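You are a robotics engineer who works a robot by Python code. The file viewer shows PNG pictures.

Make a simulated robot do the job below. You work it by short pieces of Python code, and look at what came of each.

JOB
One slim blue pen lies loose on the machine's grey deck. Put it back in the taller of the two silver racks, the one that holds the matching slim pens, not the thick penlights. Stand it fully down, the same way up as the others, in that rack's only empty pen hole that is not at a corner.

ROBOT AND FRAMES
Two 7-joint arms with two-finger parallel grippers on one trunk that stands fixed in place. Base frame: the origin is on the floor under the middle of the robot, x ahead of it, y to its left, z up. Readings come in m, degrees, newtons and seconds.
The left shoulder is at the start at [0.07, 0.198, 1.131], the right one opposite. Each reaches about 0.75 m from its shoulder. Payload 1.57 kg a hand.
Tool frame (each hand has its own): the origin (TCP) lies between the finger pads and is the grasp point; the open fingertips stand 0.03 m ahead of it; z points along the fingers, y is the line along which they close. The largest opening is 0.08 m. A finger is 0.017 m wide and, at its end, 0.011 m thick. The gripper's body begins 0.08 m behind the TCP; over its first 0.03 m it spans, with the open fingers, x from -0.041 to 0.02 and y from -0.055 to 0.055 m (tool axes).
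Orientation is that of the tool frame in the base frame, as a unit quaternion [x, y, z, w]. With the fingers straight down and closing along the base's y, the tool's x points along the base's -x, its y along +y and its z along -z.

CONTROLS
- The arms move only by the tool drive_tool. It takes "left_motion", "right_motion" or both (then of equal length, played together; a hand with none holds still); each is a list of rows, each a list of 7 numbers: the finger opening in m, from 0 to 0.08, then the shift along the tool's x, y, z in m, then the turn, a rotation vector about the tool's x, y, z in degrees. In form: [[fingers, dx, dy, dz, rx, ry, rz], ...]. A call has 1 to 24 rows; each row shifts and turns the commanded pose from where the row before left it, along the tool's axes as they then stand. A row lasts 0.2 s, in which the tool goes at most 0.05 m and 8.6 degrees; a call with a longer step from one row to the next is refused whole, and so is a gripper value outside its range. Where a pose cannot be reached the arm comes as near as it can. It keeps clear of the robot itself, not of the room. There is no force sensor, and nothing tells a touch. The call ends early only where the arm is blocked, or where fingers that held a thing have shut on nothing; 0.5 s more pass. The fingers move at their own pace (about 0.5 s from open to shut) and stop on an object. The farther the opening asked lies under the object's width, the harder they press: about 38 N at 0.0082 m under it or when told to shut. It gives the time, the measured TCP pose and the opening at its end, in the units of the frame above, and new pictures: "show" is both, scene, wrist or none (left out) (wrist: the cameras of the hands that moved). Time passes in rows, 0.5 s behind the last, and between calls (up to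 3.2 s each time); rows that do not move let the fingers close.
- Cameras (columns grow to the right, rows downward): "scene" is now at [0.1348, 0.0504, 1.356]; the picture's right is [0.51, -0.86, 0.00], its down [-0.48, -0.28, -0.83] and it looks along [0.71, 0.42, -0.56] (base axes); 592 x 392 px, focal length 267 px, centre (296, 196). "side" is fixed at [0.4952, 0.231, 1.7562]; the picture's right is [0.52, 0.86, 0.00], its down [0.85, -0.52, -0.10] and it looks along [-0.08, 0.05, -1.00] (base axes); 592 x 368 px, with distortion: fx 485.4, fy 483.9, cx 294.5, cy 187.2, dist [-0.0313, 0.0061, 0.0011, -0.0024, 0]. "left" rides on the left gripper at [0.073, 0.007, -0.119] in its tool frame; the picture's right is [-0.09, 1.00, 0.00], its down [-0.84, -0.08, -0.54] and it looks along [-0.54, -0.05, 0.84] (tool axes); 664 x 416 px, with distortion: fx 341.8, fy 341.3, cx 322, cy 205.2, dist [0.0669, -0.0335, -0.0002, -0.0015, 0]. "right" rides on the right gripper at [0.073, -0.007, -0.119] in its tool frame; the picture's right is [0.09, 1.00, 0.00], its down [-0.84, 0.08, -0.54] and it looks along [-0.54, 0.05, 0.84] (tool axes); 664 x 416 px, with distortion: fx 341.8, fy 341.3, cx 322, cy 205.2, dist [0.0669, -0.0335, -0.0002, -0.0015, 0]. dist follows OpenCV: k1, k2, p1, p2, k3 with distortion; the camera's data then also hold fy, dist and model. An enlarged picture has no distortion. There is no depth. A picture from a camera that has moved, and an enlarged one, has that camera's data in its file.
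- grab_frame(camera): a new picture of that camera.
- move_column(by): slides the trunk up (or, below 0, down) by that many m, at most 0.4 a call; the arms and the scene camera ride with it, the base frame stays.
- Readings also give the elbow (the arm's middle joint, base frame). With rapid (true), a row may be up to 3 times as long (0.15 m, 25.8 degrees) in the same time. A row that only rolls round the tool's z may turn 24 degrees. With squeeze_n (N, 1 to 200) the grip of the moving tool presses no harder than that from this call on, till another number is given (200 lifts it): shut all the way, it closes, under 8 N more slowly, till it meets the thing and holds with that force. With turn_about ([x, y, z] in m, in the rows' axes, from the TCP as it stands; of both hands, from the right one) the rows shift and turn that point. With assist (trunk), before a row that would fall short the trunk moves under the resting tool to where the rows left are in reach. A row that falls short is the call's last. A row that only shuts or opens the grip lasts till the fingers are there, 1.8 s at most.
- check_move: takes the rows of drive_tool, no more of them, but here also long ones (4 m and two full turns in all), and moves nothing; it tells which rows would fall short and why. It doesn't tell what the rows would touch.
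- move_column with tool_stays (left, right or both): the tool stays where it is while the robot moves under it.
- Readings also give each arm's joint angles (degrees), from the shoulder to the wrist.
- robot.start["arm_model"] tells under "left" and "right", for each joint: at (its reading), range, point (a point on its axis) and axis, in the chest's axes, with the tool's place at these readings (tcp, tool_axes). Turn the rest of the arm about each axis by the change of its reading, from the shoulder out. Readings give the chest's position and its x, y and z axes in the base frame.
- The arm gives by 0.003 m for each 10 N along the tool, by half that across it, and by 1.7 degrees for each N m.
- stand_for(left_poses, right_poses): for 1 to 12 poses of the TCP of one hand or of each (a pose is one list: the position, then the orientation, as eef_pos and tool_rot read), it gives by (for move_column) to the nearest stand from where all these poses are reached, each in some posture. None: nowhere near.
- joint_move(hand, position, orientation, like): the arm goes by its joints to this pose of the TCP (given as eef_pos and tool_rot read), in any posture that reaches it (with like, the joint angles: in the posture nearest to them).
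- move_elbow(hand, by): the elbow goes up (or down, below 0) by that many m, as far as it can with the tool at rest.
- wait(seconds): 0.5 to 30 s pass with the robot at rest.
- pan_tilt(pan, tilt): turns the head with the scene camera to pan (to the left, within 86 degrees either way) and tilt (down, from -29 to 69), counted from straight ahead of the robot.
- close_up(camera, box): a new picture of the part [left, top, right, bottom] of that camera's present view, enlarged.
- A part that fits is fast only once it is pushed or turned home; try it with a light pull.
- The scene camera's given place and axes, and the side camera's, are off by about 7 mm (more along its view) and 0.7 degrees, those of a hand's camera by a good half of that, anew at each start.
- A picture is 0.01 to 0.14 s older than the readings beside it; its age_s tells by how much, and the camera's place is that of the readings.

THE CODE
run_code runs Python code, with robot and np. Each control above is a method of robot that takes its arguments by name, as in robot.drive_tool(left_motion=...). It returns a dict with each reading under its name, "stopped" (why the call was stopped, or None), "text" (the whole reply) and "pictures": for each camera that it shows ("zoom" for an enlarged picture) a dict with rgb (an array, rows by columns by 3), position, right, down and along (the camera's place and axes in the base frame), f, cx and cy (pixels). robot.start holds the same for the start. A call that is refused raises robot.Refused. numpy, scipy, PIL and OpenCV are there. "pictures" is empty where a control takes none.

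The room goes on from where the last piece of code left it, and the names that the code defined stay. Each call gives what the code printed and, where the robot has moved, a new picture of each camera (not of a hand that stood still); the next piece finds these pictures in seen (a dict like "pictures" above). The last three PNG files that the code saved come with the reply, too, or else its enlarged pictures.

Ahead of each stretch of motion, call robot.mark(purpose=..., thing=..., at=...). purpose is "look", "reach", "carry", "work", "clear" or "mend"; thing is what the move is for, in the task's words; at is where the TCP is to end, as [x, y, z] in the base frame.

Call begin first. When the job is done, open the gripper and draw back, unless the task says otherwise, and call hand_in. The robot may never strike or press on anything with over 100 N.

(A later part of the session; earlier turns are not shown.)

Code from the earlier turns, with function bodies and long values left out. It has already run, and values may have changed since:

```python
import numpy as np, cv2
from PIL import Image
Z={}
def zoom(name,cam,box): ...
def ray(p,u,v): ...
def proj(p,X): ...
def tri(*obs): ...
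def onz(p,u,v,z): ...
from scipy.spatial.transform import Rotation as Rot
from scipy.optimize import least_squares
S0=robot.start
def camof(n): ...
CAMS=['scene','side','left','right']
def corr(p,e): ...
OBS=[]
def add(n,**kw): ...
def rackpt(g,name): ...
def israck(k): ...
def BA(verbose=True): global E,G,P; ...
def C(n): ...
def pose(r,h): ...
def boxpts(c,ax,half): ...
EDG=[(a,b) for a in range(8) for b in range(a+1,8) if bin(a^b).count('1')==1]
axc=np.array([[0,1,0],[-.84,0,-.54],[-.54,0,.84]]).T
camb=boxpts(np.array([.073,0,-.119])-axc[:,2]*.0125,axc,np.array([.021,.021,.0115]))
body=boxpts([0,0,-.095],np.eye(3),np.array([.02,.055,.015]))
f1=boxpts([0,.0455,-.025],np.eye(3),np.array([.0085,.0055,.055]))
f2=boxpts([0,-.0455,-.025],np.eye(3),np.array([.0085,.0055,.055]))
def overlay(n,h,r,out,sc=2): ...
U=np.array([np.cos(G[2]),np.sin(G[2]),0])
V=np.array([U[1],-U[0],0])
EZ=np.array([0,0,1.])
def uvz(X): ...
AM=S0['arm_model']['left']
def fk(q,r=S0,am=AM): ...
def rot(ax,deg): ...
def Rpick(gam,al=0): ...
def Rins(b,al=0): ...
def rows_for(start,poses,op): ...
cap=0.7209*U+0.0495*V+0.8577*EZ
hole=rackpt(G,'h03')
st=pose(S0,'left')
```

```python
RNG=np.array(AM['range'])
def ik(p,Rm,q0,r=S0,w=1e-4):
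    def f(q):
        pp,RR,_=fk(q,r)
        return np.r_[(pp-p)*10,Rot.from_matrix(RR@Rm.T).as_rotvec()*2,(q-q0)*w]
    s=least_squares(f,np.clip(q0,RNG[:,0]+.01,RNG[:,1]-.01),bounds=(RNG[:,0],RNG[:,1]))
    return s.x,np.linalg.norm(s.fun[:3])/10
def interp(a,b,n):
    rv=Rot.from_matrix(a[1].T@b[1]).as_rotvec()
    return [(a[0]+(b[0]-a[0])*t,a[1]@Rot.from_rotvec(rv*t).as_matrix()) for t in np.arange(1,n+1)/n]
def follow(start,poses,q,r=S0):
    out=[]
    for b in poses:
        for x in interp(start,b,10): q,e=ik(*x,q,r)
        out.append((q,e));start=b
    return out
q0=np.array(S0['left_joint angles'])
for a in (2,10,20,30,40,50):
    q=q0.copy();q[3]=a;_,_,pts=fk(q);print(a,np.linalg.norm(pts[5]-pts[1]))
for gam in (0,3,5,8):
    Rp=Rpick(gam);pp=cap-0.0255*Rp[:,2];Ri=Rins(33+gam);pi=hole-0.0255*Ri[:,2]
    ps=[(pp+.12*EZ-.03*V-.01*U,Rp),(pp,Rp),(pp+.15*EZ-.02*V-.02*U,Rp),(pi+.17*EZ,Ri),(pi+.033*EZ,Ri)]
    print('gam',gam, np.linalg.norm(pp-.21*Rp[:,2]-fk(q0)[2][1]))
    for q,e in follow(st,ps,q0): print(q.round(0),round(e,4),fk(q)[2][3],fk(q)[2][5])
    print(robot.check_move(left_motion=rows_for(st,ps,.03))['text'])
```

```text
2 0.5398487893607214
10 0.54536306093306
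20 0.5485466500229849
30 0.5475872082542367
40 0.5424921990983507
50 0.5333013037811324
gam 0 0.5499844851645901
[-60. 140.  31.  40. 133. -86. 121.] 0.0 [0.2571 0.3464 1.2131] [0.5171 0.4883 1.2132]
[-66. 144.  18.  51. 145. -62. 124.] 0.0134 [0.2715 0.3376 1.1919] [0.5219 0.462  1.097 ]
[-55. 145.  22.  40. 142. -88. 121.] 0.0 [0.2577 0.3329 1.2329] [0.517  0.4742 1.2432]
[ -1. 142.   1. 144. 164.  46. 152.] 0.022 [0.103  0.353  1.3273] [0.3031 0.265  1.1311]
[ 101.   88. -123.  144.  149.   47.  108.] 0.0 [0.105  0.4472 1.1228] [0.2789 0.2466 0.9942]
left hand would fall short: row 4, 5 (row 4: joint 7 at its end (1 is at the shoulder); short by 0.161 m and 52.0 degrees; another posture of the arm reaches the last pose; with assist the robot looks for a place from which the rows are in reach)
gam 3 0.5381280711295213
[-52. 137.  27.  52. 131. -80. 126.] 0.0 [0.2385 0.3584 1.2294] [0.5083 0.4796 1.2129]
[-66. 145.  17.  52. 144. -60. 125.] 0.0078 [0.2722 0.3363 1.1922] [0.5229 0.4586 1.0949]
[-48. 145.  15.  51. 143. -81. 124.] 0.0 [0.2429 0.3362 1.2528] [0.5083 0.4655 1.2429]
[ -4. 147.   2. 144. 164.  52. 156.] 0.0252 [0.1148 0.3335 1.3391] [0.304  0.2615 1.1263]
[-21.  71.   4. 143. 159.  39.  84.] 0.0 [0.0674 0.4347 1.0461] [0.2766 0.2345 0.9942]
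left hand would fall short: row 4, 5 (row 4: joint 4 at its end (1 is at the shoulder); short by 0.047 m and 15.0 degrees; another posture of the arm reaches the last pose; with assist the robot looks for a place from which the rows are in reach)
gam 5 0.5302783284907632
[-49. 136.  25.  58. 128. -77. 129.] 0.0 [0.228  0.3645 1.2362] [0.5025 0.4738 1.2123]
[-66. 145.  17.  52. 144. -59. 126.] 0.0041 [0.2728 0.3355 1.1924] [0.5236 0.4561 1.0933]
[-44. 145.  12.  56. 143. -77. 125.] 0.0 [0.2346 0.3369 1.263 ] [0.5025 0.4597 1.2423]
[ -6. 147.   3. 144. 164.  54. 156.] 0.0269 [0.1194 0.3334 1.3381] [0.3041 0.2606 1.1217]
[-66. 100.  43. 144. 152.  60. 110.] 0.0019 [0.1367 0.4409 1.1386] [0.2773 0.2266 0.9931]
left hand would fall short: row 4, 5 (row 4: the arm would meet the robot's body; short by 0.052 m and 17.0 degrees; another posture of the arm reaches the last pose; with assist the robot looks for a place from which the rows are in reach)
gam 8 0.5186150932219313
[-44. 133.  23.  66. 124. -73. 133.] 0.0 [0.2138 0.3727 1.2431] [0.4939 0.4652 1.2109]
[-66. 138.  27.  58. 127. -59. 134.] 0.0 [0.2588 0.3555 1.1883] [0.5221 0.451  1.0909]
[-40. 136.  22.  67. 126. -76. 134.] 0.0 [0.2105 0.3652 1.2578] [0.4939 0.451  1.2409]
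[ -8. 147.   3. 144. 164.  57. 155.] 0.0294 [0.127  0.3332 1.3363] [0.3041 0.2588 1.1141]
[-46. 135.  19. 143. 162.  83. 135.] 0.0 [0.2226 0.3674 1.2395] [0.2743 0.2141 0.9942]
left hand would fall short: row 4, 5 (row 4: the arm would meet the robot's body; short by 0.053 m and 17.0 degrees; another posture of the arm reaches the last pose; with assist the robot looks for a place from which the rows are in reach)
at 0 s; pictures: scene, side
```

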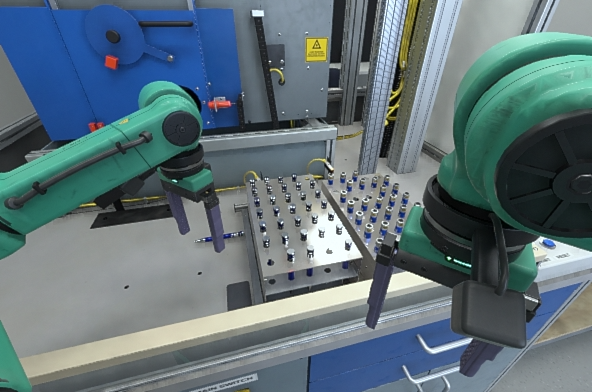

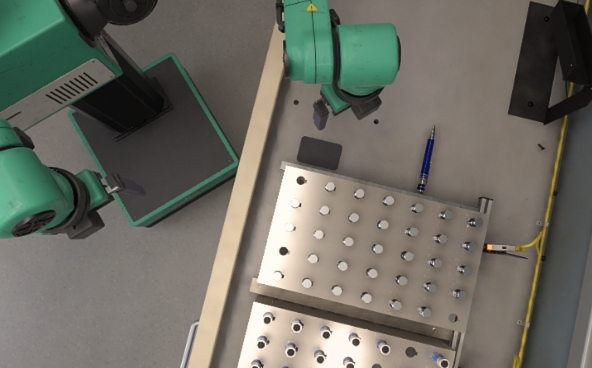

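```python
def P7(p,Rm): return [*map(float,p),*map(float,Rot.from_matrix(Rm).as_quat())]
for b in (20,30,35,40,45,60):
    Ri=Rins(b);pi=hole-0.0255*Ri[:,2]
    print(b,robot.stand_for(left_poses=[P7(pi+h*EZ,Ri) for h in (.165,.13,.1,.06,.033)])['text'])
def at_h(dz):
    r=dict(S0);r['chest position']=np.array(S0['chest position'])+dz*EZ;return r
rs=np.random.RandomState(0)
Ri=Rins(38);pi=hole-0.0255*Ri[:,2]
for dz in (.15,.22):
  for h in (.16,.033):
    print('dz',dz,'h',h)
    sols=[]
    for k in range(25):
        q,e=ik(pi+h*EZ,Ri,RNG[:,0]+rs.rand(7)*(RNG[:,1]-RNG[:,0]),at_h(dz),w=1e-5)
        pp_,RR,pts=fk(q,at_h(dz))
        if e<1e-3 and np.abs(RR-Ri).max()<.01: sols.append((pts[3][2],q,pts[3]))
    for s in sorted(sols,key=lambda s:s[0]): print(s[1].round(0),s[2])
```

```text
20 by: 0.0
30 by: 0.0
35 by: 0.0
40 by: 0.0
45 by: 0.1
60 by: 0.0
dz 0.15 h 0.16
[ -23.    1.   12.  124. -120.   21.  -53.] [-0.      0.2098  1.0409]
[ -23.    8.   12.  125. -125.   18.  -41.] [-0.0016  0.24    1.0447]
[ -24.   12.   -9.  131.  -22.  -17. -152.] [-0.0043  0.247   1.0469]
[ -24.   12.   -9.  131.  -22.  -17. -152.] [-0.0042  0.2474  1.0469]
[ -18.  -23.   19.  124. -116.   36.  -76.] [0.0225 0.1092 1.0517]
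[ -18.  -23.   19.  124. -116.   36.  -76.] [0.0225 0.1092 1.0517]
[ -18.  -23.   19.  124. -116.   36.  -76.] [0.0225 0.1092 1.0517]
[ -24.   19.   -9.  128.  -37.  -16. -131.] [-0.001   0.2766  1.0539]
[-20. -23.   1. 141.  26. -38. 137.] [0.0168 0.1012 1.0563]
[ -24.   27.   -9.  126.  -50.  -16. -111.] [0.0047 0.3064 1.0647]
[-22.  47. -14. 124. -64. -27. -80.] [0.0317 0.3779 1.1102]
[-21.  60.  -0. 141. 155.  36.  77.] [0.0525 0.4155 1.1564]
[-12.  67. -27. 124. -64. -40. -64.] [0.0717 0.423  1.169 ]
[  6.  76. -48. 124. -62. -47. -57.] [0.0972 0.4359 1.2039]
[ 26.  79. -69. 124. -61. -51. -53.] [0.1107 0.4392 1.2218]
[  6.  79. -32. 142. 148.  50.  99.] [0.1009 0.4411 1.2236]
[ 31.  80. -75. 124. -61. -52. -53.] [0.1132 0.4396 1.225 ]
[ 31.  80. -75. 124. -61. -52. -53.] [0.1134 0.4396 1.2253]
[ 37.  82. -64. 142. 147.  54. 104.] [0.1156 0.4426 1.2428]
[  73.   82. -101.  142.  147.   58.  107.] [0.1283 0.442  1.2589]
dz 0.15 h 0.033
[ -25.   -0.   -5.  107.  -20.    8. -162.] [-0.009   0.1952  1.0434]
[ -25.    1.   -6.  109.  -10.    6. -172.] [-0.0104  0.201   1.0439]
[ -25.    1.   -6.  109.  -10.    6. -172.] [-0.0104  0.201   1.0439]
[ -25.    1.   -6.  109.  -10.    6. -172.] [-0.0104  0.201   1.0439]
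[-23. -19.  12. 122.  68. -27. 101.] [0.0025 0.1238 1.0516]
[ -19.  -23.   18.   99.  -77.   32. -122.] [0.0205 0.1085 1.0524]
[ -24.   24.    1.  108. -164.   -7.    7.] [0.0034 0.3022 1.063 ]
[ -24.   24.    1.  108. -164.   -7.    7.] [0.0034 0.3022 1.063 ]
[ -22.   30.   -5.  103. -138.  -14.  -15.] [0.0134 0.3205 1.0697]
[-10.  50. -32.  99. -99. -35. -38.] [0.063  0.3809 1.1091]
[ -6.  54. -39.  98. -94. -39. -39.] [0.0751 0.3894 1.1184]
[  6.  63. -51. 122. 116.  49. 112.] [0.1013 0.4101 1.1496]
[ 18.  63. -72.  99. -81. -53. -38.] [0.1225 0.4087 1.154 ]
[ 13.  64. -60. 122. 117.  52. 114.] [0.1135 0.4133 1.1586]
[ 40.  64. -98.  99. -74. -61. -36.] [0.1538 0.4112 1.1767]
[  47.   64. -106.   99.  -72.  -64.  -35.] [0.1633 0.4105 1.1835]
[  69.   58. -134.  100.  -63.  -73.  -30.] [0.2016 0.4008 1.2101]
[  88.   46. -147.  120.  137.   86.  137.] [0.2546 0.3677 1.2534]
dz 0.22 h 0.16
[ -25.    1.    0.  112.  -63.    8. -116.] [-0.0107  0.2022  1.114 ]
[ -26.    3.   -3.  113.  -53.    4. -126.] [-0.0118  0.2102  1.1147]
[ -26.    4.   -6.  117.  -30.   -1. -149.] [-0.0137  0.2143  1.1156]
[-27.   1.  -6. 125.   6.  -8. 172.] [-0.0161  0.2002  1.1159]
[-27.  -1.  -5. 127.  17. -11. 160.] [-0.0161  0.1904  1.116 ]
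[ -22.  -18.   14.  111.  -90.   27. -102.] [0.0064 0.1273 1.1194]
[-24. -20.   6. 132.  46. -29. 121.] [0.0012 0.1148 1.1251]
[-23. -23.   8. 132.  48. -32. 118.] [0.0057 0.1042 1.128 ]
[ -26.   26.    6.  120. -164.    4.   10.] [-0.0028  0.3087  1.1383]
[-26.  30.   4. 127. 164.  11.  45.] [0.0007 0.3266 1.1473]
[-26.  30.   4. 127. 164.  11.  45.] [0.0007 0.3266 1.1473]
[-26.  31.   4. 127. 162.  12.  47.] [0.0013 0.3285 1.1483]
[-20.  46. -18. 111. -91. -26. -52.] [0.0355 0.3736 1.1751]
[170. 121. 147. 111. -82. -38. -50.] [0.0682 0.4045 1.2079]
[  6.  68. -54. 111. -76. -47. -47.] [0.0997 0.4206 1.2379]
[ 13.  72. -52. 133. 129.  52. 107.] [0.1095 0.4291 1.2598]
[ 36.  72. -88. 111. -70. -56. -43.] [0.1325 0.4272 1.268 ]
[ 36.  72. -88. 111. -70. -56. -43.] [0.1326 0.4273 1.2681]
[  62.   73. -104.  132.  132.   63.  116.] [0.1544 0.4296 1.2995]
[  87.   63. -147.  112.  -59.  -72.  -34.] [0.195  0.415  1.3225]
[  87.   67. -131.  132.  134.   71.  122.] [0.1865 0.4202 1.3265]
dz 0.22 h 0.033
[ -20.   -1.   -4.   91.  -11.   20. -172.] [0.01   0.1903 1.108 ]
[ -20.   -1.   -4.   91.  -11.   20. -172.] [0.01   0.1903 1.108 ]
[ -17.  -14.   11.   84.  -47.   30. -149.] [0.0262 0.1412 1.1111]
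[-21.  15.   3.  97. 164. -16.  30.] [0.011  0.2632 1.1164]
[-16. -23.  25. 106.  88. -37.  76.] [0.0311 0.1114 1.1192]
[-16. -23.  25. 106.  88. -37.  76.] [0.0311 0.1114 1.1192]
[ -18.   23.   -5.   90. -164.  -21.    5.] [0.0249 0.2953 1.1244]
[168. 140. 147. 106.  89.  34. 121.] [0.0525 0.3472 1.15  ]
[-11.  41. -34. 106.  90.  35. 121.] [0.055  0.3496 1.1516]
[170. 138. 145. 106.  91.  36. 121.] [0.0583 0.3527 1.1537]
[  -1.   45.  -44.   81. -109.  -43.  -25.] [0.0868 0.3626 1.1621]
[   6.   49.  -56.   81. -101.  -48.  -27.] [0.1044 0.3716 1.1727]
[  9.  50. -61.  81. -98. -50. -27.] [0.1121 0.3746 1.1773]
[  9.  50. -61.  81. -97. -50. -27.] [0.1129 0.3749 1.1778]
[ 22.  53. -80.  80. -87. -58. -27.] [0.14   0.3813 1.1937]
[ 29.  53. -91.  81. -83. -61. -27.] [0.1545 0.3823 1.2021]
[ 31.  56. -88. 105. 111.  63. 128.] [0.1562 0.3894 1.2123]
[  54.   49. -127.   82.  -65.  -75.  -23.] [0.2081 0.372  1.2323]
at 0 s; pictures: scene, side
```

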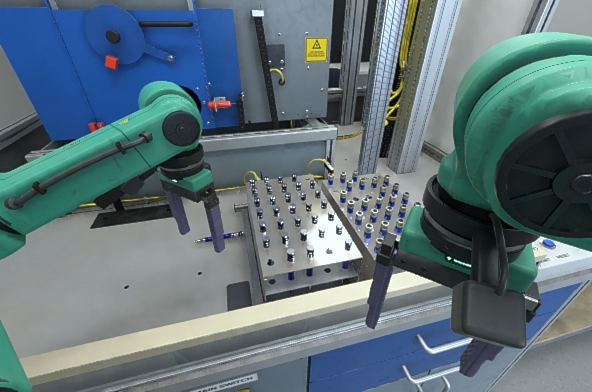

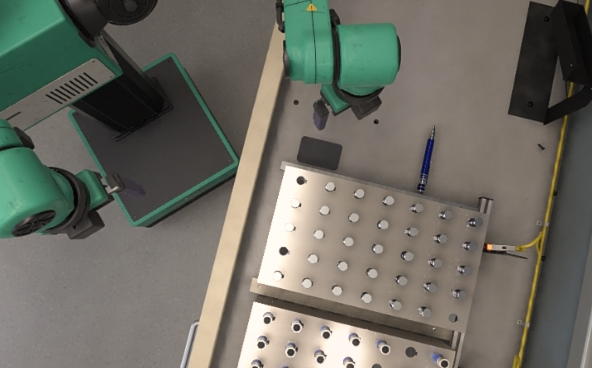

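```python
def uzline(*obs):
    A=[];b=[]
    for n,x,y in obs:
        o,d=ray(C(n),x,y);o=uvz(o)[[0,2]];d=uvz(d)[[0,2]];nn=np.array([d[1],-d[0]]);nn/=np.linalg.norm(nn);A.append(nn);b.append(nn@o)
    s=np.linalg.lstsq(np.array(A),np.array(b),rcond=None)[0];return s,np.array(A)@s-b
print('rail inner top edge',uzline(('s_rack',36,187),('c_rack',300,336),('0left',66,137)))
for dz in (.18,.22):
    q,e=ik(pi+.033*EZ,Ri,np.array([20,60,-70,110,112,55,120.]),at_h(dz))
    _,RR,pts=fk(q,at_h(dz))
    q2=q.copy();q2[5]+=1;ax6=Rot.from_matrix(fk(q2)[1]@RR.T).as_rotvec();ax6/=np.linalg.norm(ax6)
    print(q.round(0),e,'wrist',uvz(pts[5]),'ax6',ax6,'cap',uvz(pts[5]+.085*ax6),uvz(pts[5]-.05*ax6))
zoom('l_ftip','left',[385,130,475,200])
zoom('c_ftip','scene',[200,215,240,260])
zoom('s_cap','side',[408,160,440,196])
```

```text
rail inner top edge (array([0.4188, 0.9568]), array([-0.0051,  0.0012,  0.0043]))
[ 19.  61. -70. 115. 113.  56. 120.] 1.9239674268647197e-07 wrist [0.3549 0.0343 0.9942] ax6 [-0.0607 -0.4899  0.8697] cap [0.3218 0.0602 1.0681] [0.3743 0.0192 0.9507]
[ 18.  55. -72. 105. 106.  57. 125.] 4.084066200514432e-07 wrist [0.3549 0.0343 0.9942] ax6 [-0.0709 -0.572   0.8172] cap [0.3163 0.0645 1.0636] [0.3776 0.0166 0.9533]
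l_ftip {'f': 2033.8, 'cx': -305.5, 'cy': 445.6, 'rgb': (415, 664, 3)}
c_ftip {'f': 2329.2, 'cx': 958.0, 'cy': -165.5, 'rgb': (392, 592, 3)}
s_cap {'f': 4994.4, 'cx': -1042.4, 'cy': 282.6, 'rgb': (373, 592, 3)}
at 0 s; pictures: l_ftip.png, c_ftip.png, s_cap.png
```

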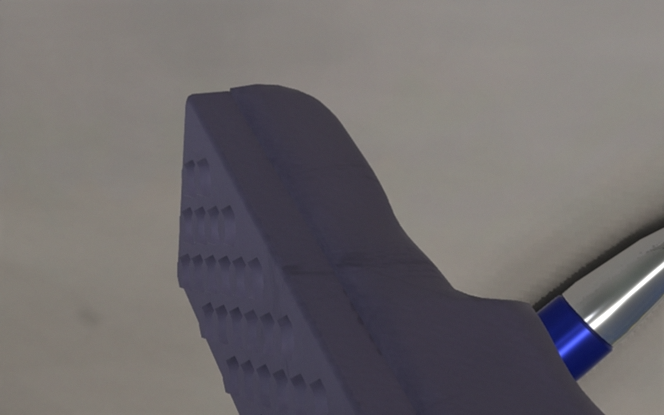

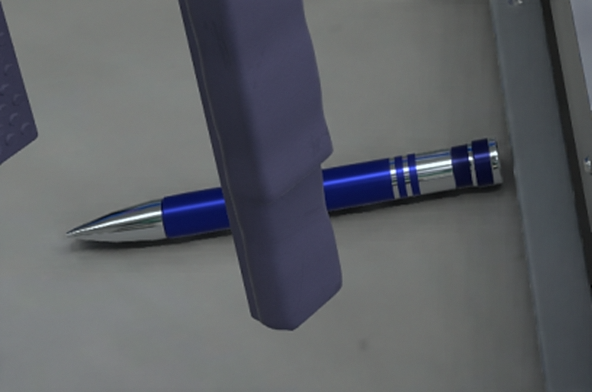

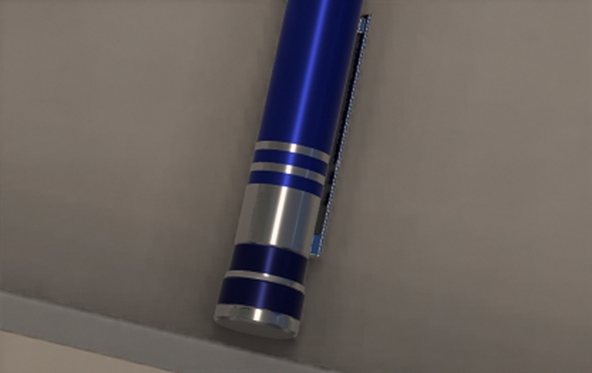

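```python
zoom('s_rail','side',[195,170,295,235])
zoom('c_rail','scene',[170,290,290,380])
zoom('r_rail','right',[250,170,420,340])
```

```text
s_rail {'f': 2776.8, 'cx': 579.1, 'cy': 98.7, 'rgb': (373, 592, 3)}
c_rail {'f': 1164.6, 'cx': 583.5, 'cy': -409.4, 'rgb': (392, 592, 3)}
r_rail {'f': 839.6, 'cx': 300.1, 'cy': 86.3, 'rgb': (415, 664, 3)}
at 0 s; pictures: s_rail.png, c_rail.png, r_rail.png
```

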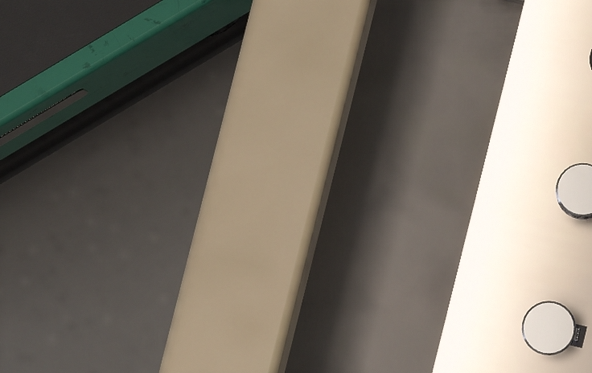

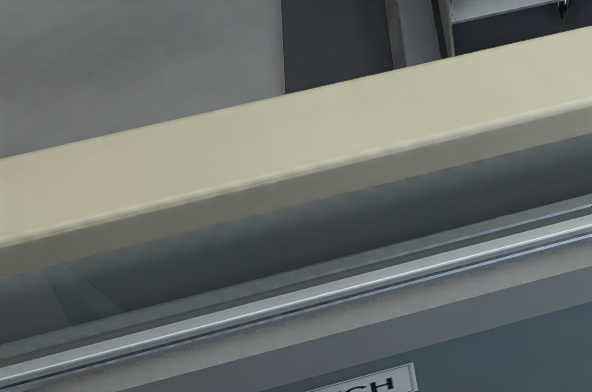

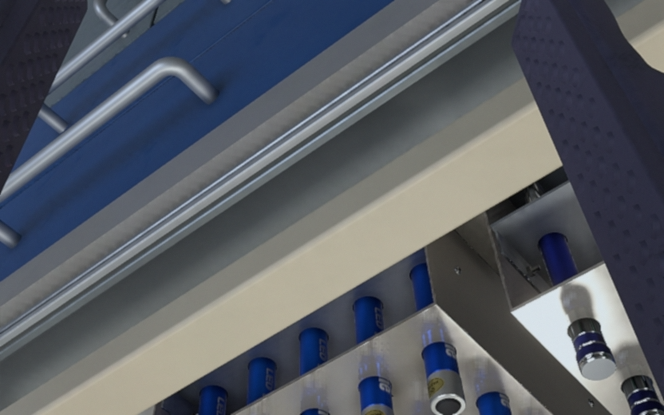

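```python
zoom('l_rail','left',[0,30,160,170])
zoom('s_lwrist','side',[265,0,415,110])
zoom('c_lwrist','scene',[110,70,240,200])
```

```text
l_rail {'f': 1034.9, 'cx': 1016.6, 'cy': 517.8, 'rgb': (415, 664, 3)}
s_lwrist {'f': 1617.9, 'cx': 142.1, 'cy': 631.6, 'rgb': (373, 592, 3)}
c_lwrist {'f': 806.3, 'cx': 660.9, 'cy': 379.9, 'rgb': (392, 592, 3)}
at 0 s; pictures: l_rail.png, s_lwrist.png, c_lwrist.png
```

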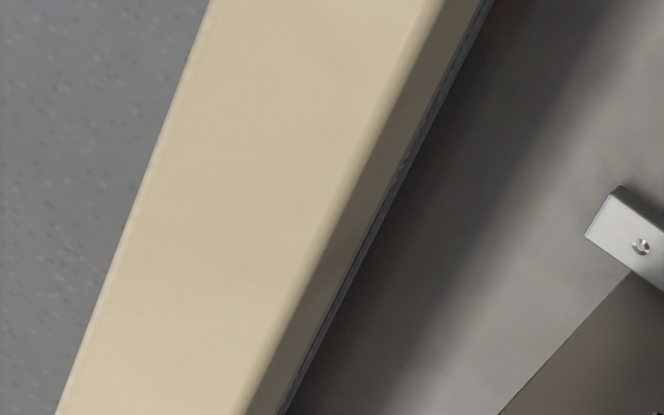

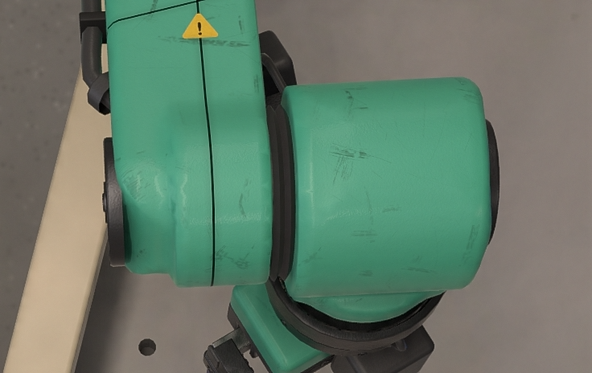

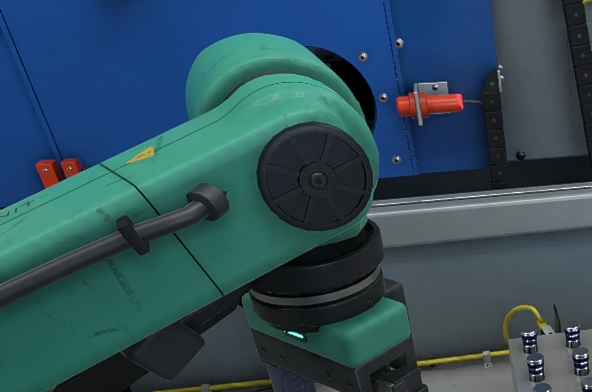

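```python
print('inner top',uzline(('s_rail',320,190),('c_rail',285,94),('r_rail',425,247),('l_rail',338,207)))
print('outer top',uzline(('s_rail',205,190),('c_rail',296,174),('r_rail',350,214),('l_rail',133,207)))
print('outer bottom',uzline(('s_rail',205,190),('c_rail',296,205),('r_rail',350,186)))
_,_,pts=fk(q0);w=pts[5];print(w)
ax6=np.array(AM['axis'][5])
for nm,uv in dict(capface=(104,200),hTL=(285,86),hTR=(480,80),hBR=(472,287),hBL=(295,293),endcap=(499,185),endT=(490,121),endB=(492,243)).items():
    d=onz(C('s_lwrist'),*uv,w[2])-w;print(nm,round(d@ax6,4),round(np.linalg.norm(d-ax6*(d@ax6)),4))
# box on the -x side, from the right and left hand seen by the side camera
def toolcam(n,h,r):
    p,Rm=pose(r,h);c=C(n);q=dict(c);q['position']=Rm.T@(c['position']-p)
    for k in('right','down','along'): q[k]=Rm.T@c[k]
    return q
a=toolcam('s_rgrip','right',S0);b=toolcam('s_lgrip','left',S0)
def onx(p,u,v,x,i=0):
    o,d=ray(p,u,v);return o+d*(x-o[i])/d[i]
print(onx(a,316,282,.0165,1),onx(a,274,283,.0165,1),onx(b,360,281,-.0165,1),onx(b,374,255,-.0165,1))
print(onx(a,316,282,-.041),onx(b,466,200,-.041))
lf=toolcam('l_ftip','left',S0)
print('pad tip',onx(lf,188,96,.04,1),onx(lf,177,285,.04,1))
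```

```text
inner top (array([0.4244, 0.9493]), array([ 0.0003, -0.0008,  0.0007, -0.0001]))
outer top (array([0.3914, 0.9474]), array([ 0.0002,  0.0001, -0.0001, -0.0002]))
outer bottom (array([0.3893, 0.9323]), array([ 0.    , -0.0003,  0.0002]))
[0.3675 0.3943 1.2527]
capface 0.087 0.0004
hTL 0.0258 0.0348
hTR -0.038 0.0331
hBR -0.0302 0.036
hBL 0.027 0.0347
endcap -0.0415 0.0026
endT -0.0402 0.0191
endB -0.0378 0.0218
[-0.0394  0.0165 -0.0875] [-0.0403  0.0165 -0.1206] [-0.0435 -0.0165 -0.0957] [-0.0434 -0.0165 -0.1258]
[-0.041  0.019 -0.095] [-0.041   0.0184 -0.1075]
pad tip [0.0108 0.04   0.0233] [-0.0062  0.04    0.0241]
at 0 s; pictures: none, as the robot has not moved
```

```python
zoom('l_ftip2','left',[180,145,270,215])
for h,sg,n,out in(('right',-1,'c_rgrip','o1.png'),('left',1,'c_lgrip','o3.png')):
    axc=np.array([[-.09*sg,1,0],[-.84,-.08*sg,-.54],[-.54,-.05*sg,.84]]).T
    camb=boxpts(np.array([.073,.007*sg,-.119])-axc[:,2]*.008,axc,np.array([.012,.012,.007]))
    overlay(n,h,S0,out)
print(np.array(camb))
```

```text
l_ftip2 {'f': 2031.5, 'cx': 902.6, 'cy': 356.9, 'rgb': (415, 664, 3)}
[[ 0.0923 -0.0033 -0.1251]
 [ 0.0847 -0.004  -0.1134]
 [ 0.0721 -0.0052 -0.1381]
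 [ 0.0645 -0.0059 -0.1263]
 [ 0.0901  0.0207 -0.1251]
 [ 0.0825  0.02   -0.1134]
 [ 0.0699  0.0188 -0.1381]
 [ 0.0624  0.0181 -0.1263]]
at 0 s; pictures: l_ftip2.png, o1.png, o3.png
```

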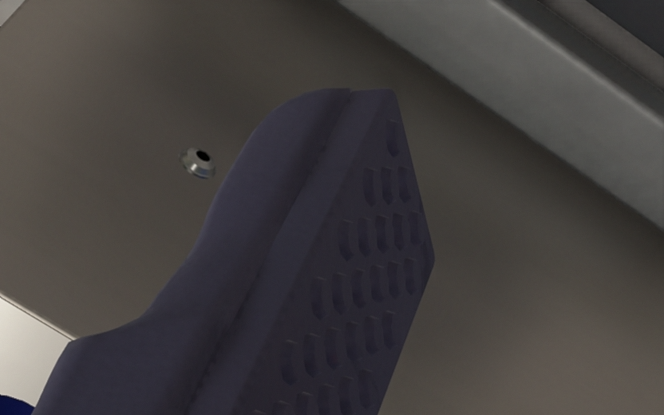

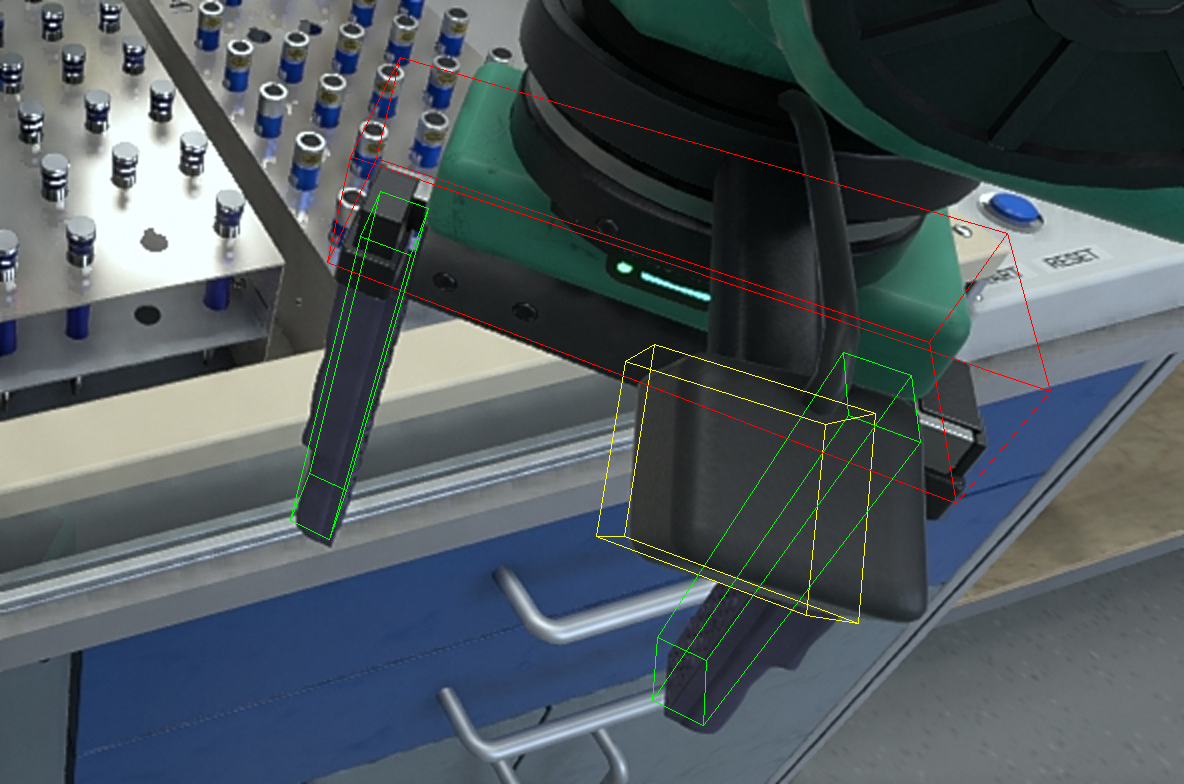

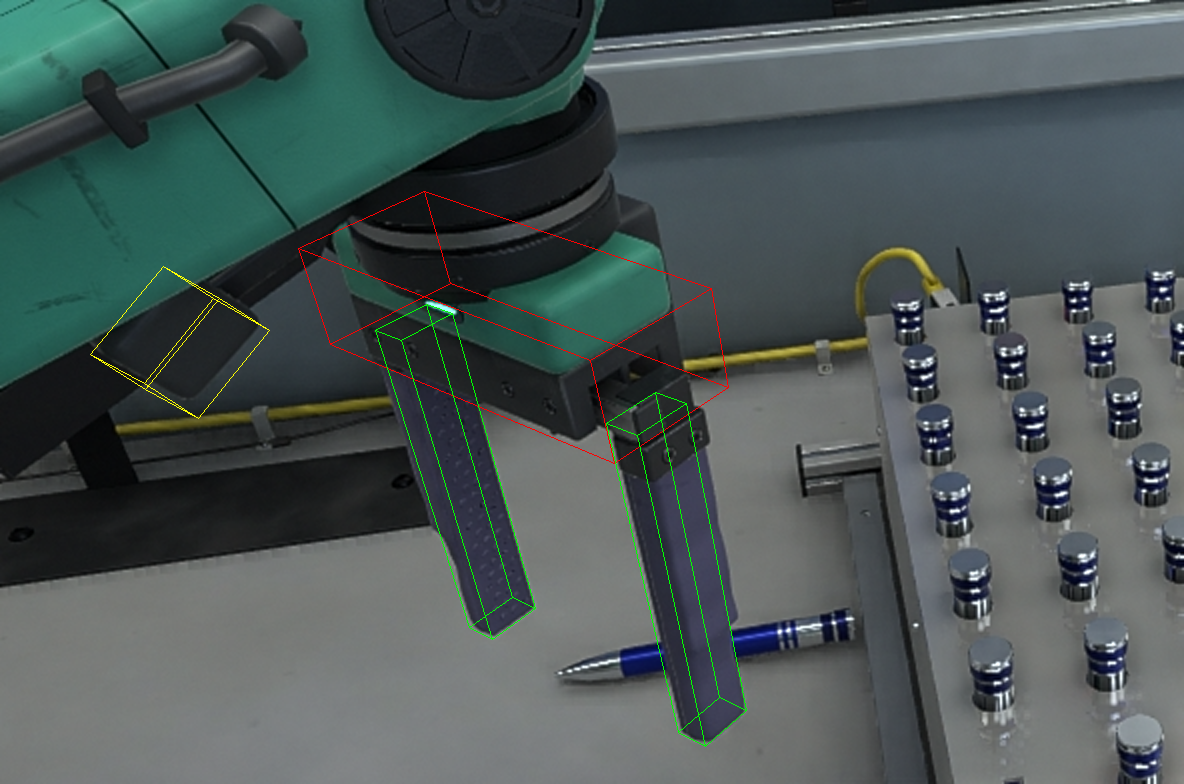

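```python
def ease(n,ramp=3):
    w=np.minimum(np.minimum(np.arange(1,n+1),np.arange(n,0,-1)),ramp).astype(float);return np.cumsum(w)/w.sum()
def path(a,b,n,ctrl=None,ramp=3):
    rv=Rot.from_matrix(a[1].T@b[1]).as_rotvec();c=(a[0]+b[0])/2 if ctrl is None else ctrl
    return [((1-t)**2*a[0]+2*t*(1-t)*c+t*t*b[0],a[1]@Rot.from_rotvec(rv*t).as_matrix()) for t in ease(n,ramp)]
def report(r,tgt):
    p,Rm=pose(r,'left');print(r['stopped']);print(r['text']);print('pos err uvz',uvz(p-tgt[0]),'rot err uvz',uvz(np.degrees(Rot.from_matrix(Rm@tgt[1].T).as_rotvec())))
Rp=Rpick(5);pp=cap-0.025*Rp[:,2]
hov=(pp-.03*V+.045*EZ,Rp)
ps=path(st,hov,19,ctrl=np.r_[hov[0][:2]-.03*U[:2]-.02*V[:2],1.02])
ops=np.interp(np.arange(19),[0,8,14,18],[.08,.08,.028,.028])
rows=rows_for(st,ps,ops)
print(max(np.linalg.norm(r[4:]) for r in rows))
c=robot.check_move(left_motion=rows);print(c['text'])
if 'every row' in c['text']:
    robot.mark(purpose='reach',thing='slim blue pen',at=[float(x) for x in pp])
    R1=robot.drive_tool(left_motion=rows);report(R1,hov)
```

```text
7.94033490920343
every row is in reach
None
t: 4.3
left_eef_pos: [0.5222, 0.4959, 0.927]
left_tool_rot: [0.923, -0.382, 0.017, -0.041]
left_opening: 0.0279
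left_joint angles: [-58.2, 135.1, 25.2, 57.3, 129.3, -67.6, 128.6]
left_elbow: [0.2411, 0.3663, 1.2093]
right_eef_pos: [0.3312, 0.0269, 1.1054]
right_tool_rot: [0.0, 1.0, 0.0, -0.001]
right_opening: 0.08
right_joint angles: [125.6, 21.0, -83.4, 111.1, 128.1, -94.9, 93.7]
right_elbow: [0.2658, -0.2631, 1.2733]
left joints allow a turn about the tool's z of: [300.0, -50.0]
trunk travel left (down, up): [-0.704, 0.236]
chest position: [0.0035, 0.0015, 1.1311]
chest axes: [[1.0, 0.0, -0.0026], [0.0, 1.0, -0.0013], [0.0026, 0.0013, 1.0]]
head pan, tilt: [30.6, 33.9]
pos err uvz [ 0.0012 -0.0017 -0.0006] rot err uvz [-0.0032  0.0882  0.0982]
at 4 s; pictures: scene, left, side
```

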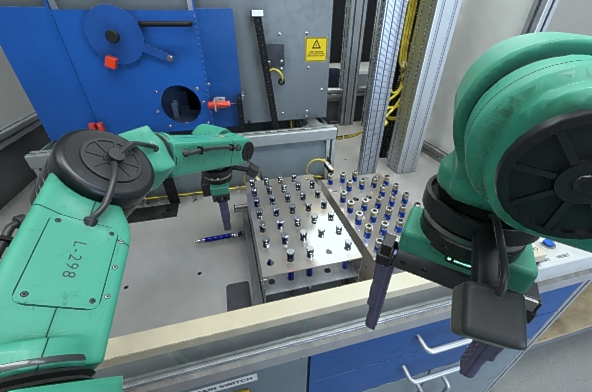

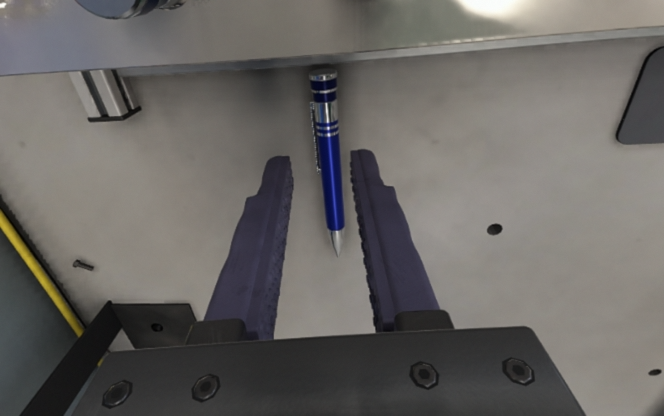

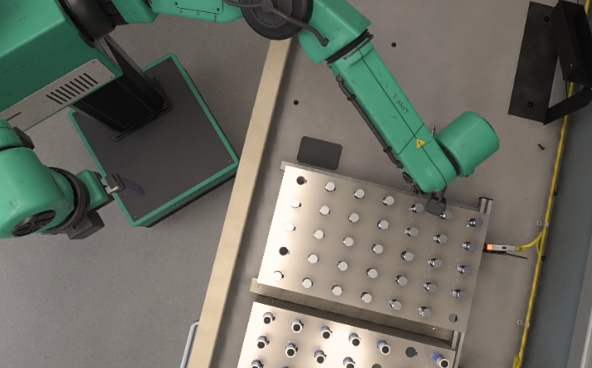

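```python
Z['l1']=seen['left'];Z['c1']=seen['scene'];Z['s1']=seen['side']
zoom('l1_cap','left',[260,55,390,180])
zoom('l1_tip','left',[310,180,520,290])
zoom('c1_pen','scene',[185,195,275,255])
```

```text
l1_cap {'f': 1148.5, 'cx': 321.6, 'cy': 499.5, 'rgb': (415, 664, 3)}
l1_tip {'f': 1097.0, 'cx': 38.5, 'cy': 112.0, 'rgb': (415, 664, 3)}
c1_pen {'f': 1746.9, 'cx': 727.2, 'cy': 6.5, 'rgb': (392, 592, 3)}
at 4 s; pictures: l1_cap.png, l1_tip.png, c1_pen.png
```

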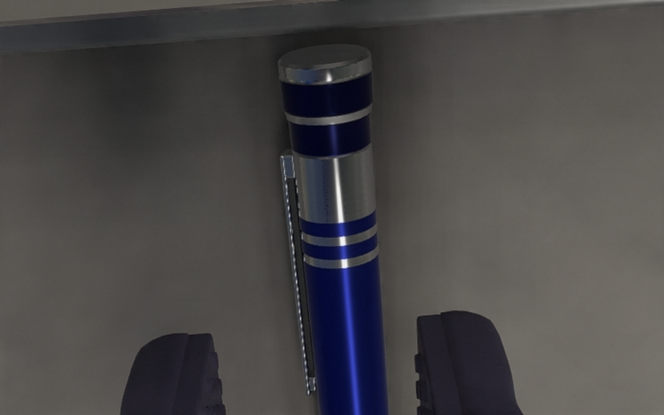

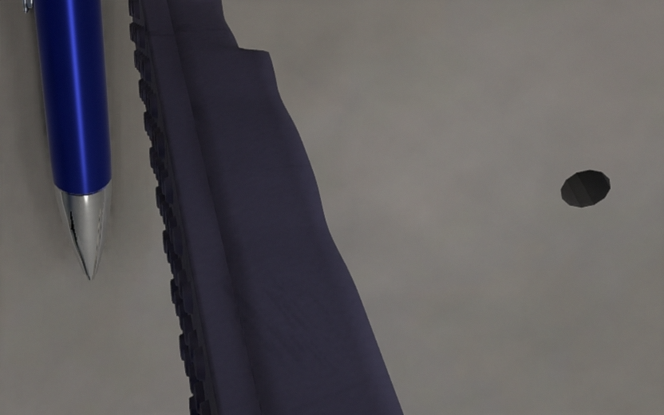

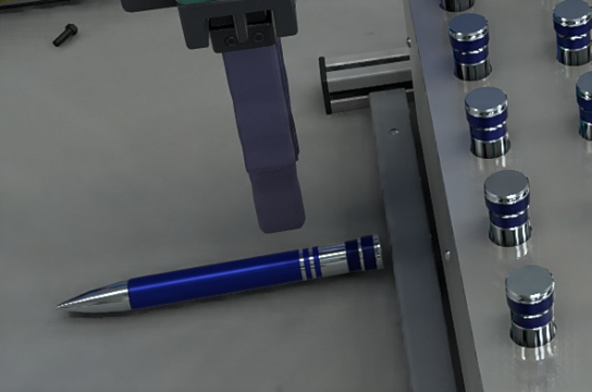

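```python
for n,r in(('0left',S0),('l1',R1),('l1_cap',R1)):
    p,Rm=pose(r,'left');print(Rm.T@(Z[n]['position']-p),Rm.T@Z[n]['right'],Rm.T@Z[n]['along'],'fk diff',fk(r['left_joint angles'],r)[0]-p)
print(Z['c1']['position'],Z['c1']['along'],Z['0scene']['position'],Z['0scene']['along'])
add('l1_cap',top=(324,57));add('s_cap',top=(256,327))
add('l1_tip',tip=(90.5,280),dh1=(585.5,188.5),cone=(82.5,182))
add('c1_pen',tip=(56,306),scr2=(393,131),wall2=(448,254))
STOPS={0:S0,1:R1}
def stopof(n):
    import re
    m=re.match(r'[a-z](\d+)',n);return int(m.group(1)) if m else 0
TOBS=[] # picture, hand, function of the tool parameters, pixel
def fing(n,sx,sy,op,uv,h='left'): TOBS.append((n,h,lambda T,sx=sx,sy=sy,op=op:np.array([sx*T[0],sy*(op/2+T[1]),T[2]]),np.array(uv,float)))
fing('l_ftip',1,1,.08,(187,95));fing('l_ftip',-1,1,.08,(177,286))
fing('l_ftip2',1,-1,.08,(395,89));fing('l_ftip2',-1,-1,.08,(435,260))
fing('l1_cap',1,1,.028,(416,316));fing('l1_cap',1,-1,.028,(212,333))
T0=[.008,.0005,.029];TS=[.001,.0007,.001]
def BA(verbose=True):
    global E,G,P,T,N
    names=sorted({k for n,k,_ in OBS if not israck(k)})
    names=[k for k in names if len({tuple(np.round(Z[n]['position'],1)) for n,kk,_ in OBS if kk==k})>1]
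    P0=[tri(*[(Z[n],*uv) for n,kk,uv in OBS if kk==k])[0] for k in names]
    ob=[o for o in OBS if israck(o[1]) or o[1] in names]
    pics=sorted({o[0] for o in ob}|{o[0] for o in TOBS})
    nk=sorted({(camof(n),stopof(n)) for n in pics if camof(n)!='side'}|{(h,stopof(n)) for n,h,_,_ in TOBS})
    a=32+3*len(names);b=a+len(T0)
    x0=np.r_[np.zeros(24),G,np.ravel(P0),T0,np.zeros(6*len(nk))]
    sig=np.r_[[.004,.004,.007],[.007]*3,[.004,.004,.007],[.007]*3,[.0025,.0025,.004],[.004]*3,[.0025,.0025,.004],[.004]*3]
    def move(key,nn,X):
        c=np.array(STOPS[key[1]][key[0]+'_eef_pos']) if key[0]!='scene' else np.array(STOPS[key[1]]['chest position'])+[.13,.05,.22]
        return c+Rot.from_rotvec(nn[3:]).apply(X-c)+nn[:3]
    def cam(n,x):
        c=corr(Z[n],x[6*CAMS.index(camof(n)):][:6]);key=(camof(n),stopof(n))
        if key in nk:
            nn=x[b+6*nk.index(key):][:6];c['position']=move(key,nn,c['position']);Rn=Rot.from_rotvec(nn[3:]).as_matrix()
            for k in('right','down','along'): c[k]=Rn@c[k]
        return c
    def res(x):
        cs={n:cam(n,x) for n in pics};r=[]
        for n,k,uv in ob:
            X=rackpt(x[24:32],k) if israck(k) else x[32+3*names.index(k):][:3]
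            r+=list((proj(cs[n],X)-uv)/0.8)
        for n,h,f,uv in TOBS:
            key=(h,stopof(n));p,Rm=pose(STOPS[key[1]],h)
            r+=list((proj(cs[n],move(key,x[b+6*nk.index(key):][:6],p+Rm@f(x[a:b])))-uv)/1.5)
        return np.r_[r,x[:24]/sig,(x[a:b]-T0)/TS,x[b:]/np.tile([.0006]*3+[.0015]*3,len(nk))]
    s=least_squares(res,x0,x_scale=0.01,loss='soft_l1',f_scale=2)
    x=s.x;E={c:x[6*i:6*i+6] for i,c in enumerate(CAMS)};G=x[24:32];P={k:x[32+3*i:35+3*i] for i,k in enumerate(names)};T=x[a:b];N={k:x[b+6*i:][:6] for i,k in enumerate(nk)}
    globals()['C']=lambda n:cam(n,x)
    sd=np.sqrt(np.diag(np.linalg.inv(s.jac.T@s.jac)))
    r=res(x)[:2*(len(ob)+len(TOBS))].reshape(-1,2)
    print('rms',np.sqrt((r**2).mean()))
    for o,rr in zip(ob+TOBS,r):
        if np.abs(rr).max()>2.2: print(' big',o[0],o[1],o[-1],rr)
    for c in CAMS: print(c,E[c][:3],np.degrees(E[c][3:]))
    print('G',G,np.degrees(G[2]),'sd',sd[24:32]);print('T',T,sd[a:b])
    for k in N: print(k,uvz(N[k][:3]),np.degrees(N[k][3:]))
    for i,k in enumerate(names): print(k,uvz(P[k]),sd[32+3*i:35+3*i])
BA()
```

```text
[ 0.0735  0.0082 -0.1192] [-0.0951  0.9955  0.0018] [-0.5403 -0.0531  0.8398] fk diff [-0.0007 -0.0009  0.0023]
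[ 0.074   0.0066 -0.1196] [-0.0917  0.9958 -0.0004] [-0.5405 -0.0495  0.8399] fk diff [-0.0016 -0.0018  0.0033]
[ 0.074   0.0066 -0.1196] [-0.0917  0.9958 -0.0004] [-0.5405 -0.0495  0.8399] fk diff [-0.0016 -0.0018  0.0033]
[0.1356 0.0503 1.356 ] [ 0.7131  0.4215 -0.5601] [0.1348 0.0504 1.356 ] [ 0.7133  0.4218 -0.5597]
rms 0.9427450151931844
 big c_rack t04 [358. 212.] [-0.0933 -2.3368]
 big l_rack2 t30 [312. 346.] [-0.5997  4.247 ]
 big r_rack t21 [506. 395.] [ 0.5043 -2.7385]
 big l_ftip left [177. 286.] [-0.4977 -3.2239]
 big l_ftip2 left [435. 260.] [0.2389 3.0833]
 big l1_cap left [416. 316.] [5.4282 0.9919]
 big l1_cap left [212. 333.] [3.9616 0.3061]
scene [-0.0016 -0.0032  0.0056] [ 0.6201 -0.1652 -0.1081]
side [ 0.0005 -0.0004 -0.0101] [-0.0472 -0.2048  0.0388]
left [-0.0021 -0.0004 -0.0056] [-0.0352  0.623  -0.34  ]
right [-0.0014 -0.      0.0058] [ 0.1245 -0.1227  0.058 ]
G [0.5103 0.1977 0.7884 0.0491 0.0402 0.9617 0.9835 0.9063] 45.16979701157158 sd [0.0009 0.001  0.0023 0.0002 0.0002 0.0015 0.0014 0.0016]
T [0.0085 0.001  0.0291] [0.0001 0.0003 0.0009]
('left', 0) [ 0.0004 -0.0004  0.0002] [ 0.0824 -0.0115  0.0612]
('left', 1) [-0.0005  0.0003 -0.0002] [-0.0146  0.0158 -0.0392]
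('right', 0) [-0.      0.0001 -0.0001] [-0.0079  0.0163 -0.0138]
('scene', 0) [ 0.  0. -0.] [ 0.0169 -0.01    0.014 ]
('scene', 1) [ 0.     -0.0001  0.0001] [-0.0054 -0.0094 -0.005 ]
FL [0.4707 0.0813 0.9616] [0.0007 0.0008 0.0015]
FR [0.4714 0.2799 0.9616] [0.0011 0.0012 0.0015]
barA [0.4554 0.0767 0.8581] [0.0008 0.0011 0.0023]
barB [0.4555 0.0603 0.8508] [0.0008 0.001  0.0024]
cone [ 0.7213 -0.0483  0.8571] [0.0005 0.0007 0.0015]
dh1 [ 0.6123 -0.0579  0.8497] [0.0006 0.0006 0.0016]
scr2 [0.8017 0.0677 0.8603] [0.0014 0.0012 0.0019]
tip [ 0.7214 -0.0775  0.8566] [0.0006 0.0008 0.0016]
top [0.7225 0.0551 0.8576] [0.0006 0.001  0.0035]
wall2 [0.6454 0.0798 0.9163] [0.0008 0.0007 0.0016]
at 4 s; pictures: none, as the robot has not moved
```

```python
def orth(M):
    a,_,b=np.linalg.svd(M);return a@b
def camR(p): return orth(np.array([p['right'],p['down'],p['along']]).T)
MP=np.array([.0734,.007,-.1193])
MR=orth(pose(S0,'left')[1].T@camR(Z['0left'])+pose(R1,'left')[1].T@camR(Z['l1']))
HP={}
def setstop(k,r,pic):
    p,Rm=pose(r,'left');Rc=camR(pic)@MR.T;Ra=orth(Rm+Rc);pa=(p+np.array(pic['position'])-Ra@MP)/2
    rr=dict(r);rr['left_eef_pos']=pa;rr['left_tool_rot']=Rot.from_matrix(Ra).as_quat();STOPS[k]=rr;HP[k]=(pa,Ra)
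    for n in Z:
        if camof(n)=='left' and stopof(n)==k:
            Z[n]=dict(Z[n]);Z[n]['position']=pa+Ra@MP;Z[n]['right'],Z[n]['down'],Z[n]['along']=(Ra@MR).T
setstop(0,S0,S0['pictures']['left']);setstop(1,R1,seen['left'])
OBS[:]=[o for o in OBS if (o[0],o[1]) not in(('l_rack2','t30'),('r_rack','t21'))]
BA()
def hp(k):
    nn=N[('left',k)];return HP[k][0]+nn[:3],Rot.from_rotvec(nn[3:]).as_matrix()@HP[k][1]
print('rel err',uvz(hp(1)[0]-hp(0)[0]-(hov[0]-st[0])))
print('tcp',uvz(hp(1)[0]))
print('clip top',uvz(tri((C('l1_cap'),284,154),(C('s_cap'),317,258))[0]))
print('clip low',uvz(tri((C('l1_cap'),309,394),(C('s_cap'),367,15))[0]))
for nm,uv in dict(capL=(279,68),capR=(372,60),neckL=(292,141),neckR=(370,135),clipout=(279,155),cliplowout=(305,393),bL=(314,350),bR=(384,345)).items():
    print(nm,uvz(onz(C('l1_cap'),*uv,.857)),uvz(onz(C('l1_cap'),*uv,.853)))
for nm,uv in dict(capL=(214,318),capR=(300,332),clipout=(322,257),cliplowout=(372,17),bL=(271,70),bR=(343,84)).items():
    print(nm,uvz(onz(C('s_cap'),*uv,.857)),uvz(onz(C('s_cap'),*uv,.853)))
print('bar edge',uvz(onz(C('s_cap'),250,350,.859)),uvz(onz(C('c1_pen'),389,252,.859)))
```

```text
rms 0.680207827215098
 big c_rack t04 [358. 212.] [-0.0986 -2.2839]
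 big l_ftip left [177. 286.] [-0.0211 -3.0267]
 big l_ftip2 left [435. 260.] [0.8026 2.5638]
scene [-0.002  -0.0036  0.007 ] [ 0.5302 -0.1769 -0.1384]
side [ 0.0016 -0.0002 -0.0082] [-0.0223 -0.2602  0.0228]
left [-0.0012 -0.0005 -0.0048] [ 0.0383  0.5958 -0.3557]
right [-0.0006 -0.0007  0.0065] [ 0.0611 -0.1411  0.1028]
G [0.5101 0.1982 0.7885 0.049  0.0401 0.9613 0.983  0.906 ] 45.1771762271902 sd [0.0009 0.0009 0.0023 0.0002 0.0002 0.0014 0.0013 0.0015]
T [0.0084 0.0007 0.029 ] [0.0001 0.0002 0.0009]
('left', 0) [ 0.0002 -0.0003  0.0001] [0.0457 0.0017 0.0664]
('left', 1) [-0.0003  0.0003 -0.0001] [-0.0083  0.0135 -0.0378]
('right', 0) [-0.      0.     -0.0001] [-0.0075  0.0058 -0.0215]
('scene', 0) [ 0.0001  0.     -0.    ] [ 0.0164 -0.0092  0.0141]
('scene', 1) [ 0.     -0.0001  0.0001] [-0.0067 -0.0087 -0.0038]
FL [0.471  0.081  0.9612] [0.0007 0.0007 0.0014]
FR [0.4717 0.2793 0.9613] [0.0011 0.0011 0.0014]
barA [0.4556 0.0764 0.8579] [0.0008 0.001  0.0022]
barB [0.4557 0.06   0.8507] [0.0008 0.001  0.0023]
cone [ 0.7209 -0.0486  0.8565] [0.0005 0.0007 0.0015]
dh1 [ 0.6122 -0.0582  0.8491] [0.0006 0.0006 0.0015]
scr2 [0.8014 0.0673 0.8594] [0.0013 0.0011 0.0019]
tip [ 0.7211 -0.0777  0.856 ] [0.0006 0.0007 0.0015]
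top [0.7218 0.0549 0.8585] [0.0006 0.001  0.0035]
wall2 [0.6453 0.0794 0.9157] [0.0008 0.0006 0.0015]
rel err [ 0.0005 -0.0005 -0.0007]
tcp [0.7198 0.0183 0.927 ]
clip top [0.7297 0.0401 0.8591]
clip low [ 0.7297 -0.0063  0.8562]
capL [0.7294 0.0534 0.857 ] [0.7299 0.0525 0.853 ]
capR [0.7143 0.0537 0.857 ] [0.7146 0.0528 0.853 ]
neckL [0.7284 0.0416 0.857 ] [0.7289 0.0405 0.853 ]
neckR [0.7153 0.0419 0.857 ] [0.7156 0.0407 0.853 ]
clipout [0.7308 0.0394 0.857 ] [0.7314 0.0383 0.853 ]
cliplowout [ 0.7304 -0.0057  0.857 ] [ 0.731  -0.0078  0.853 ]
bL [0.728  0.0032 0.857 ] [0.7285 0.0012 0.853 ]
bR [0.715  0.0036 0.857 ] [0.7152 0.0017 0.853 ]
capL [0.7144 0.055  0.857 ] [0.7152 0.0544 0.853 ]
capR [0.7301 0.0537 0.857 ] [0.7311 0.0531 0.853 ]
clipout [0.731  0.0394 0.857 ] [0.732  0.0387 0.853 ]
cliplowout [ 0.7304 -0.006   0.857 ] [ 0.7314 -0.0068  0.853 ]
bL [0.7146 0.008  0.857 ] [0.7155 0.0072 0.853 ]
bR [0.7279 0.0074 0.857 ] [0.7289 0.0066 0.853 ]
bar edge [0.7215 0.0594 0.859 ] [0.7178 0.0579 0.859 ]
at 4 s; pictures: none, as the robot has not moved
```

```python
cap=0.7219*U+0.0488*V+0.8568*EZ
d=(cap-0.0245*Rp[:,2])-hp(1)[0];print(uvz(d))
g=(hov[0]+d,Rp)
rows=rows_for(hov,path(hov,g,7,ctrl=g[0]-.012*V+.004*EZ),.028)
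c=robot.check_move(left_motion=rows);print(c['text'])
if 'every row' in c['text']:
    robot.mark(purpose='reach',thing='slim blue pen',at=[float(x) for x in g[0]])
    R2=robot.drive_tool(left_motion=rows);report(R2,g)
    zoom('c2_pen','scene',[205,210,275,255])
    zoom('c2_cam','scene',[215,150,305,215])
```

```text
[ 0.      0.0305 -0.0458]
left hand would fall short: row 5 (row 5: joint 1 at its end (1 is at the shoulder); short by 0.006 m and 0.0 degrees; another posture of the arm reaches the last pose; with assist the robot looks for a place from which the rows are in reach)
at 4 s; pictures: scene, side
```

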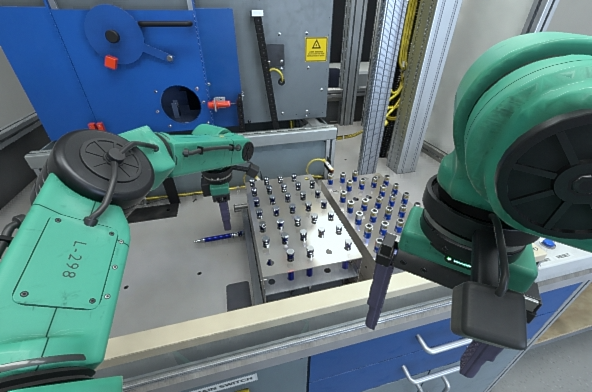

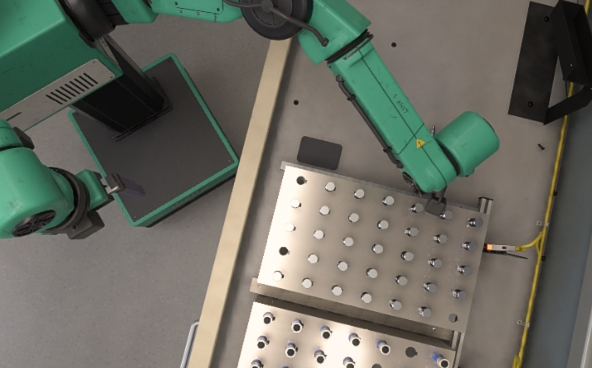

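```python
q1=np.array(R1['left_joint angles']);bias=fk(q1,R1)[0]-hov[0]
for dz in (0,-.03,-.035,-.04):
    r=dict(R1);r['chest position']=np.array(R1['chest position'])+dz*EZ
    for q,e in follow((hov[0]+bias+dz*EZ,Rp),[(g[0]+bias,Rp)],q1,r): print(dz,q.round(1),e)
    print(robot.check_move(left_motion=rows_for(hov,path(hov,(g[0]-dz*EZ,Rp),5),.028))['text'])
```

```text
0 [-66.  144.8  17.   51.8 143.6 -59.8 125.8] 0.002953435064697654
left hand would fall short: row 4 (row 4: joint 1, 2 at its end (1 is at the shoulder); short by 0.008 m and 0.0 degrees; another posture of the arm reaches the last pose; with assist the robot looks for a place from which the rows are in reach)
-0.03 [-65.4 139.8  29.2  51.1 131.  -67.7 129.1] 1.1542345269992838e-07
every row is in reach
-0.035 [-64.7 139.8  29.2  51.1 131.  -68.2 129.1] 1.1125306106651152e-07
every row is in reach
-0.04 [-64.1 139.8  29.1  51.1 131.  -68.8 129.1] 1.0848616289931333e-07
every row is in reach
at 4 s; pictures: scene, side
```

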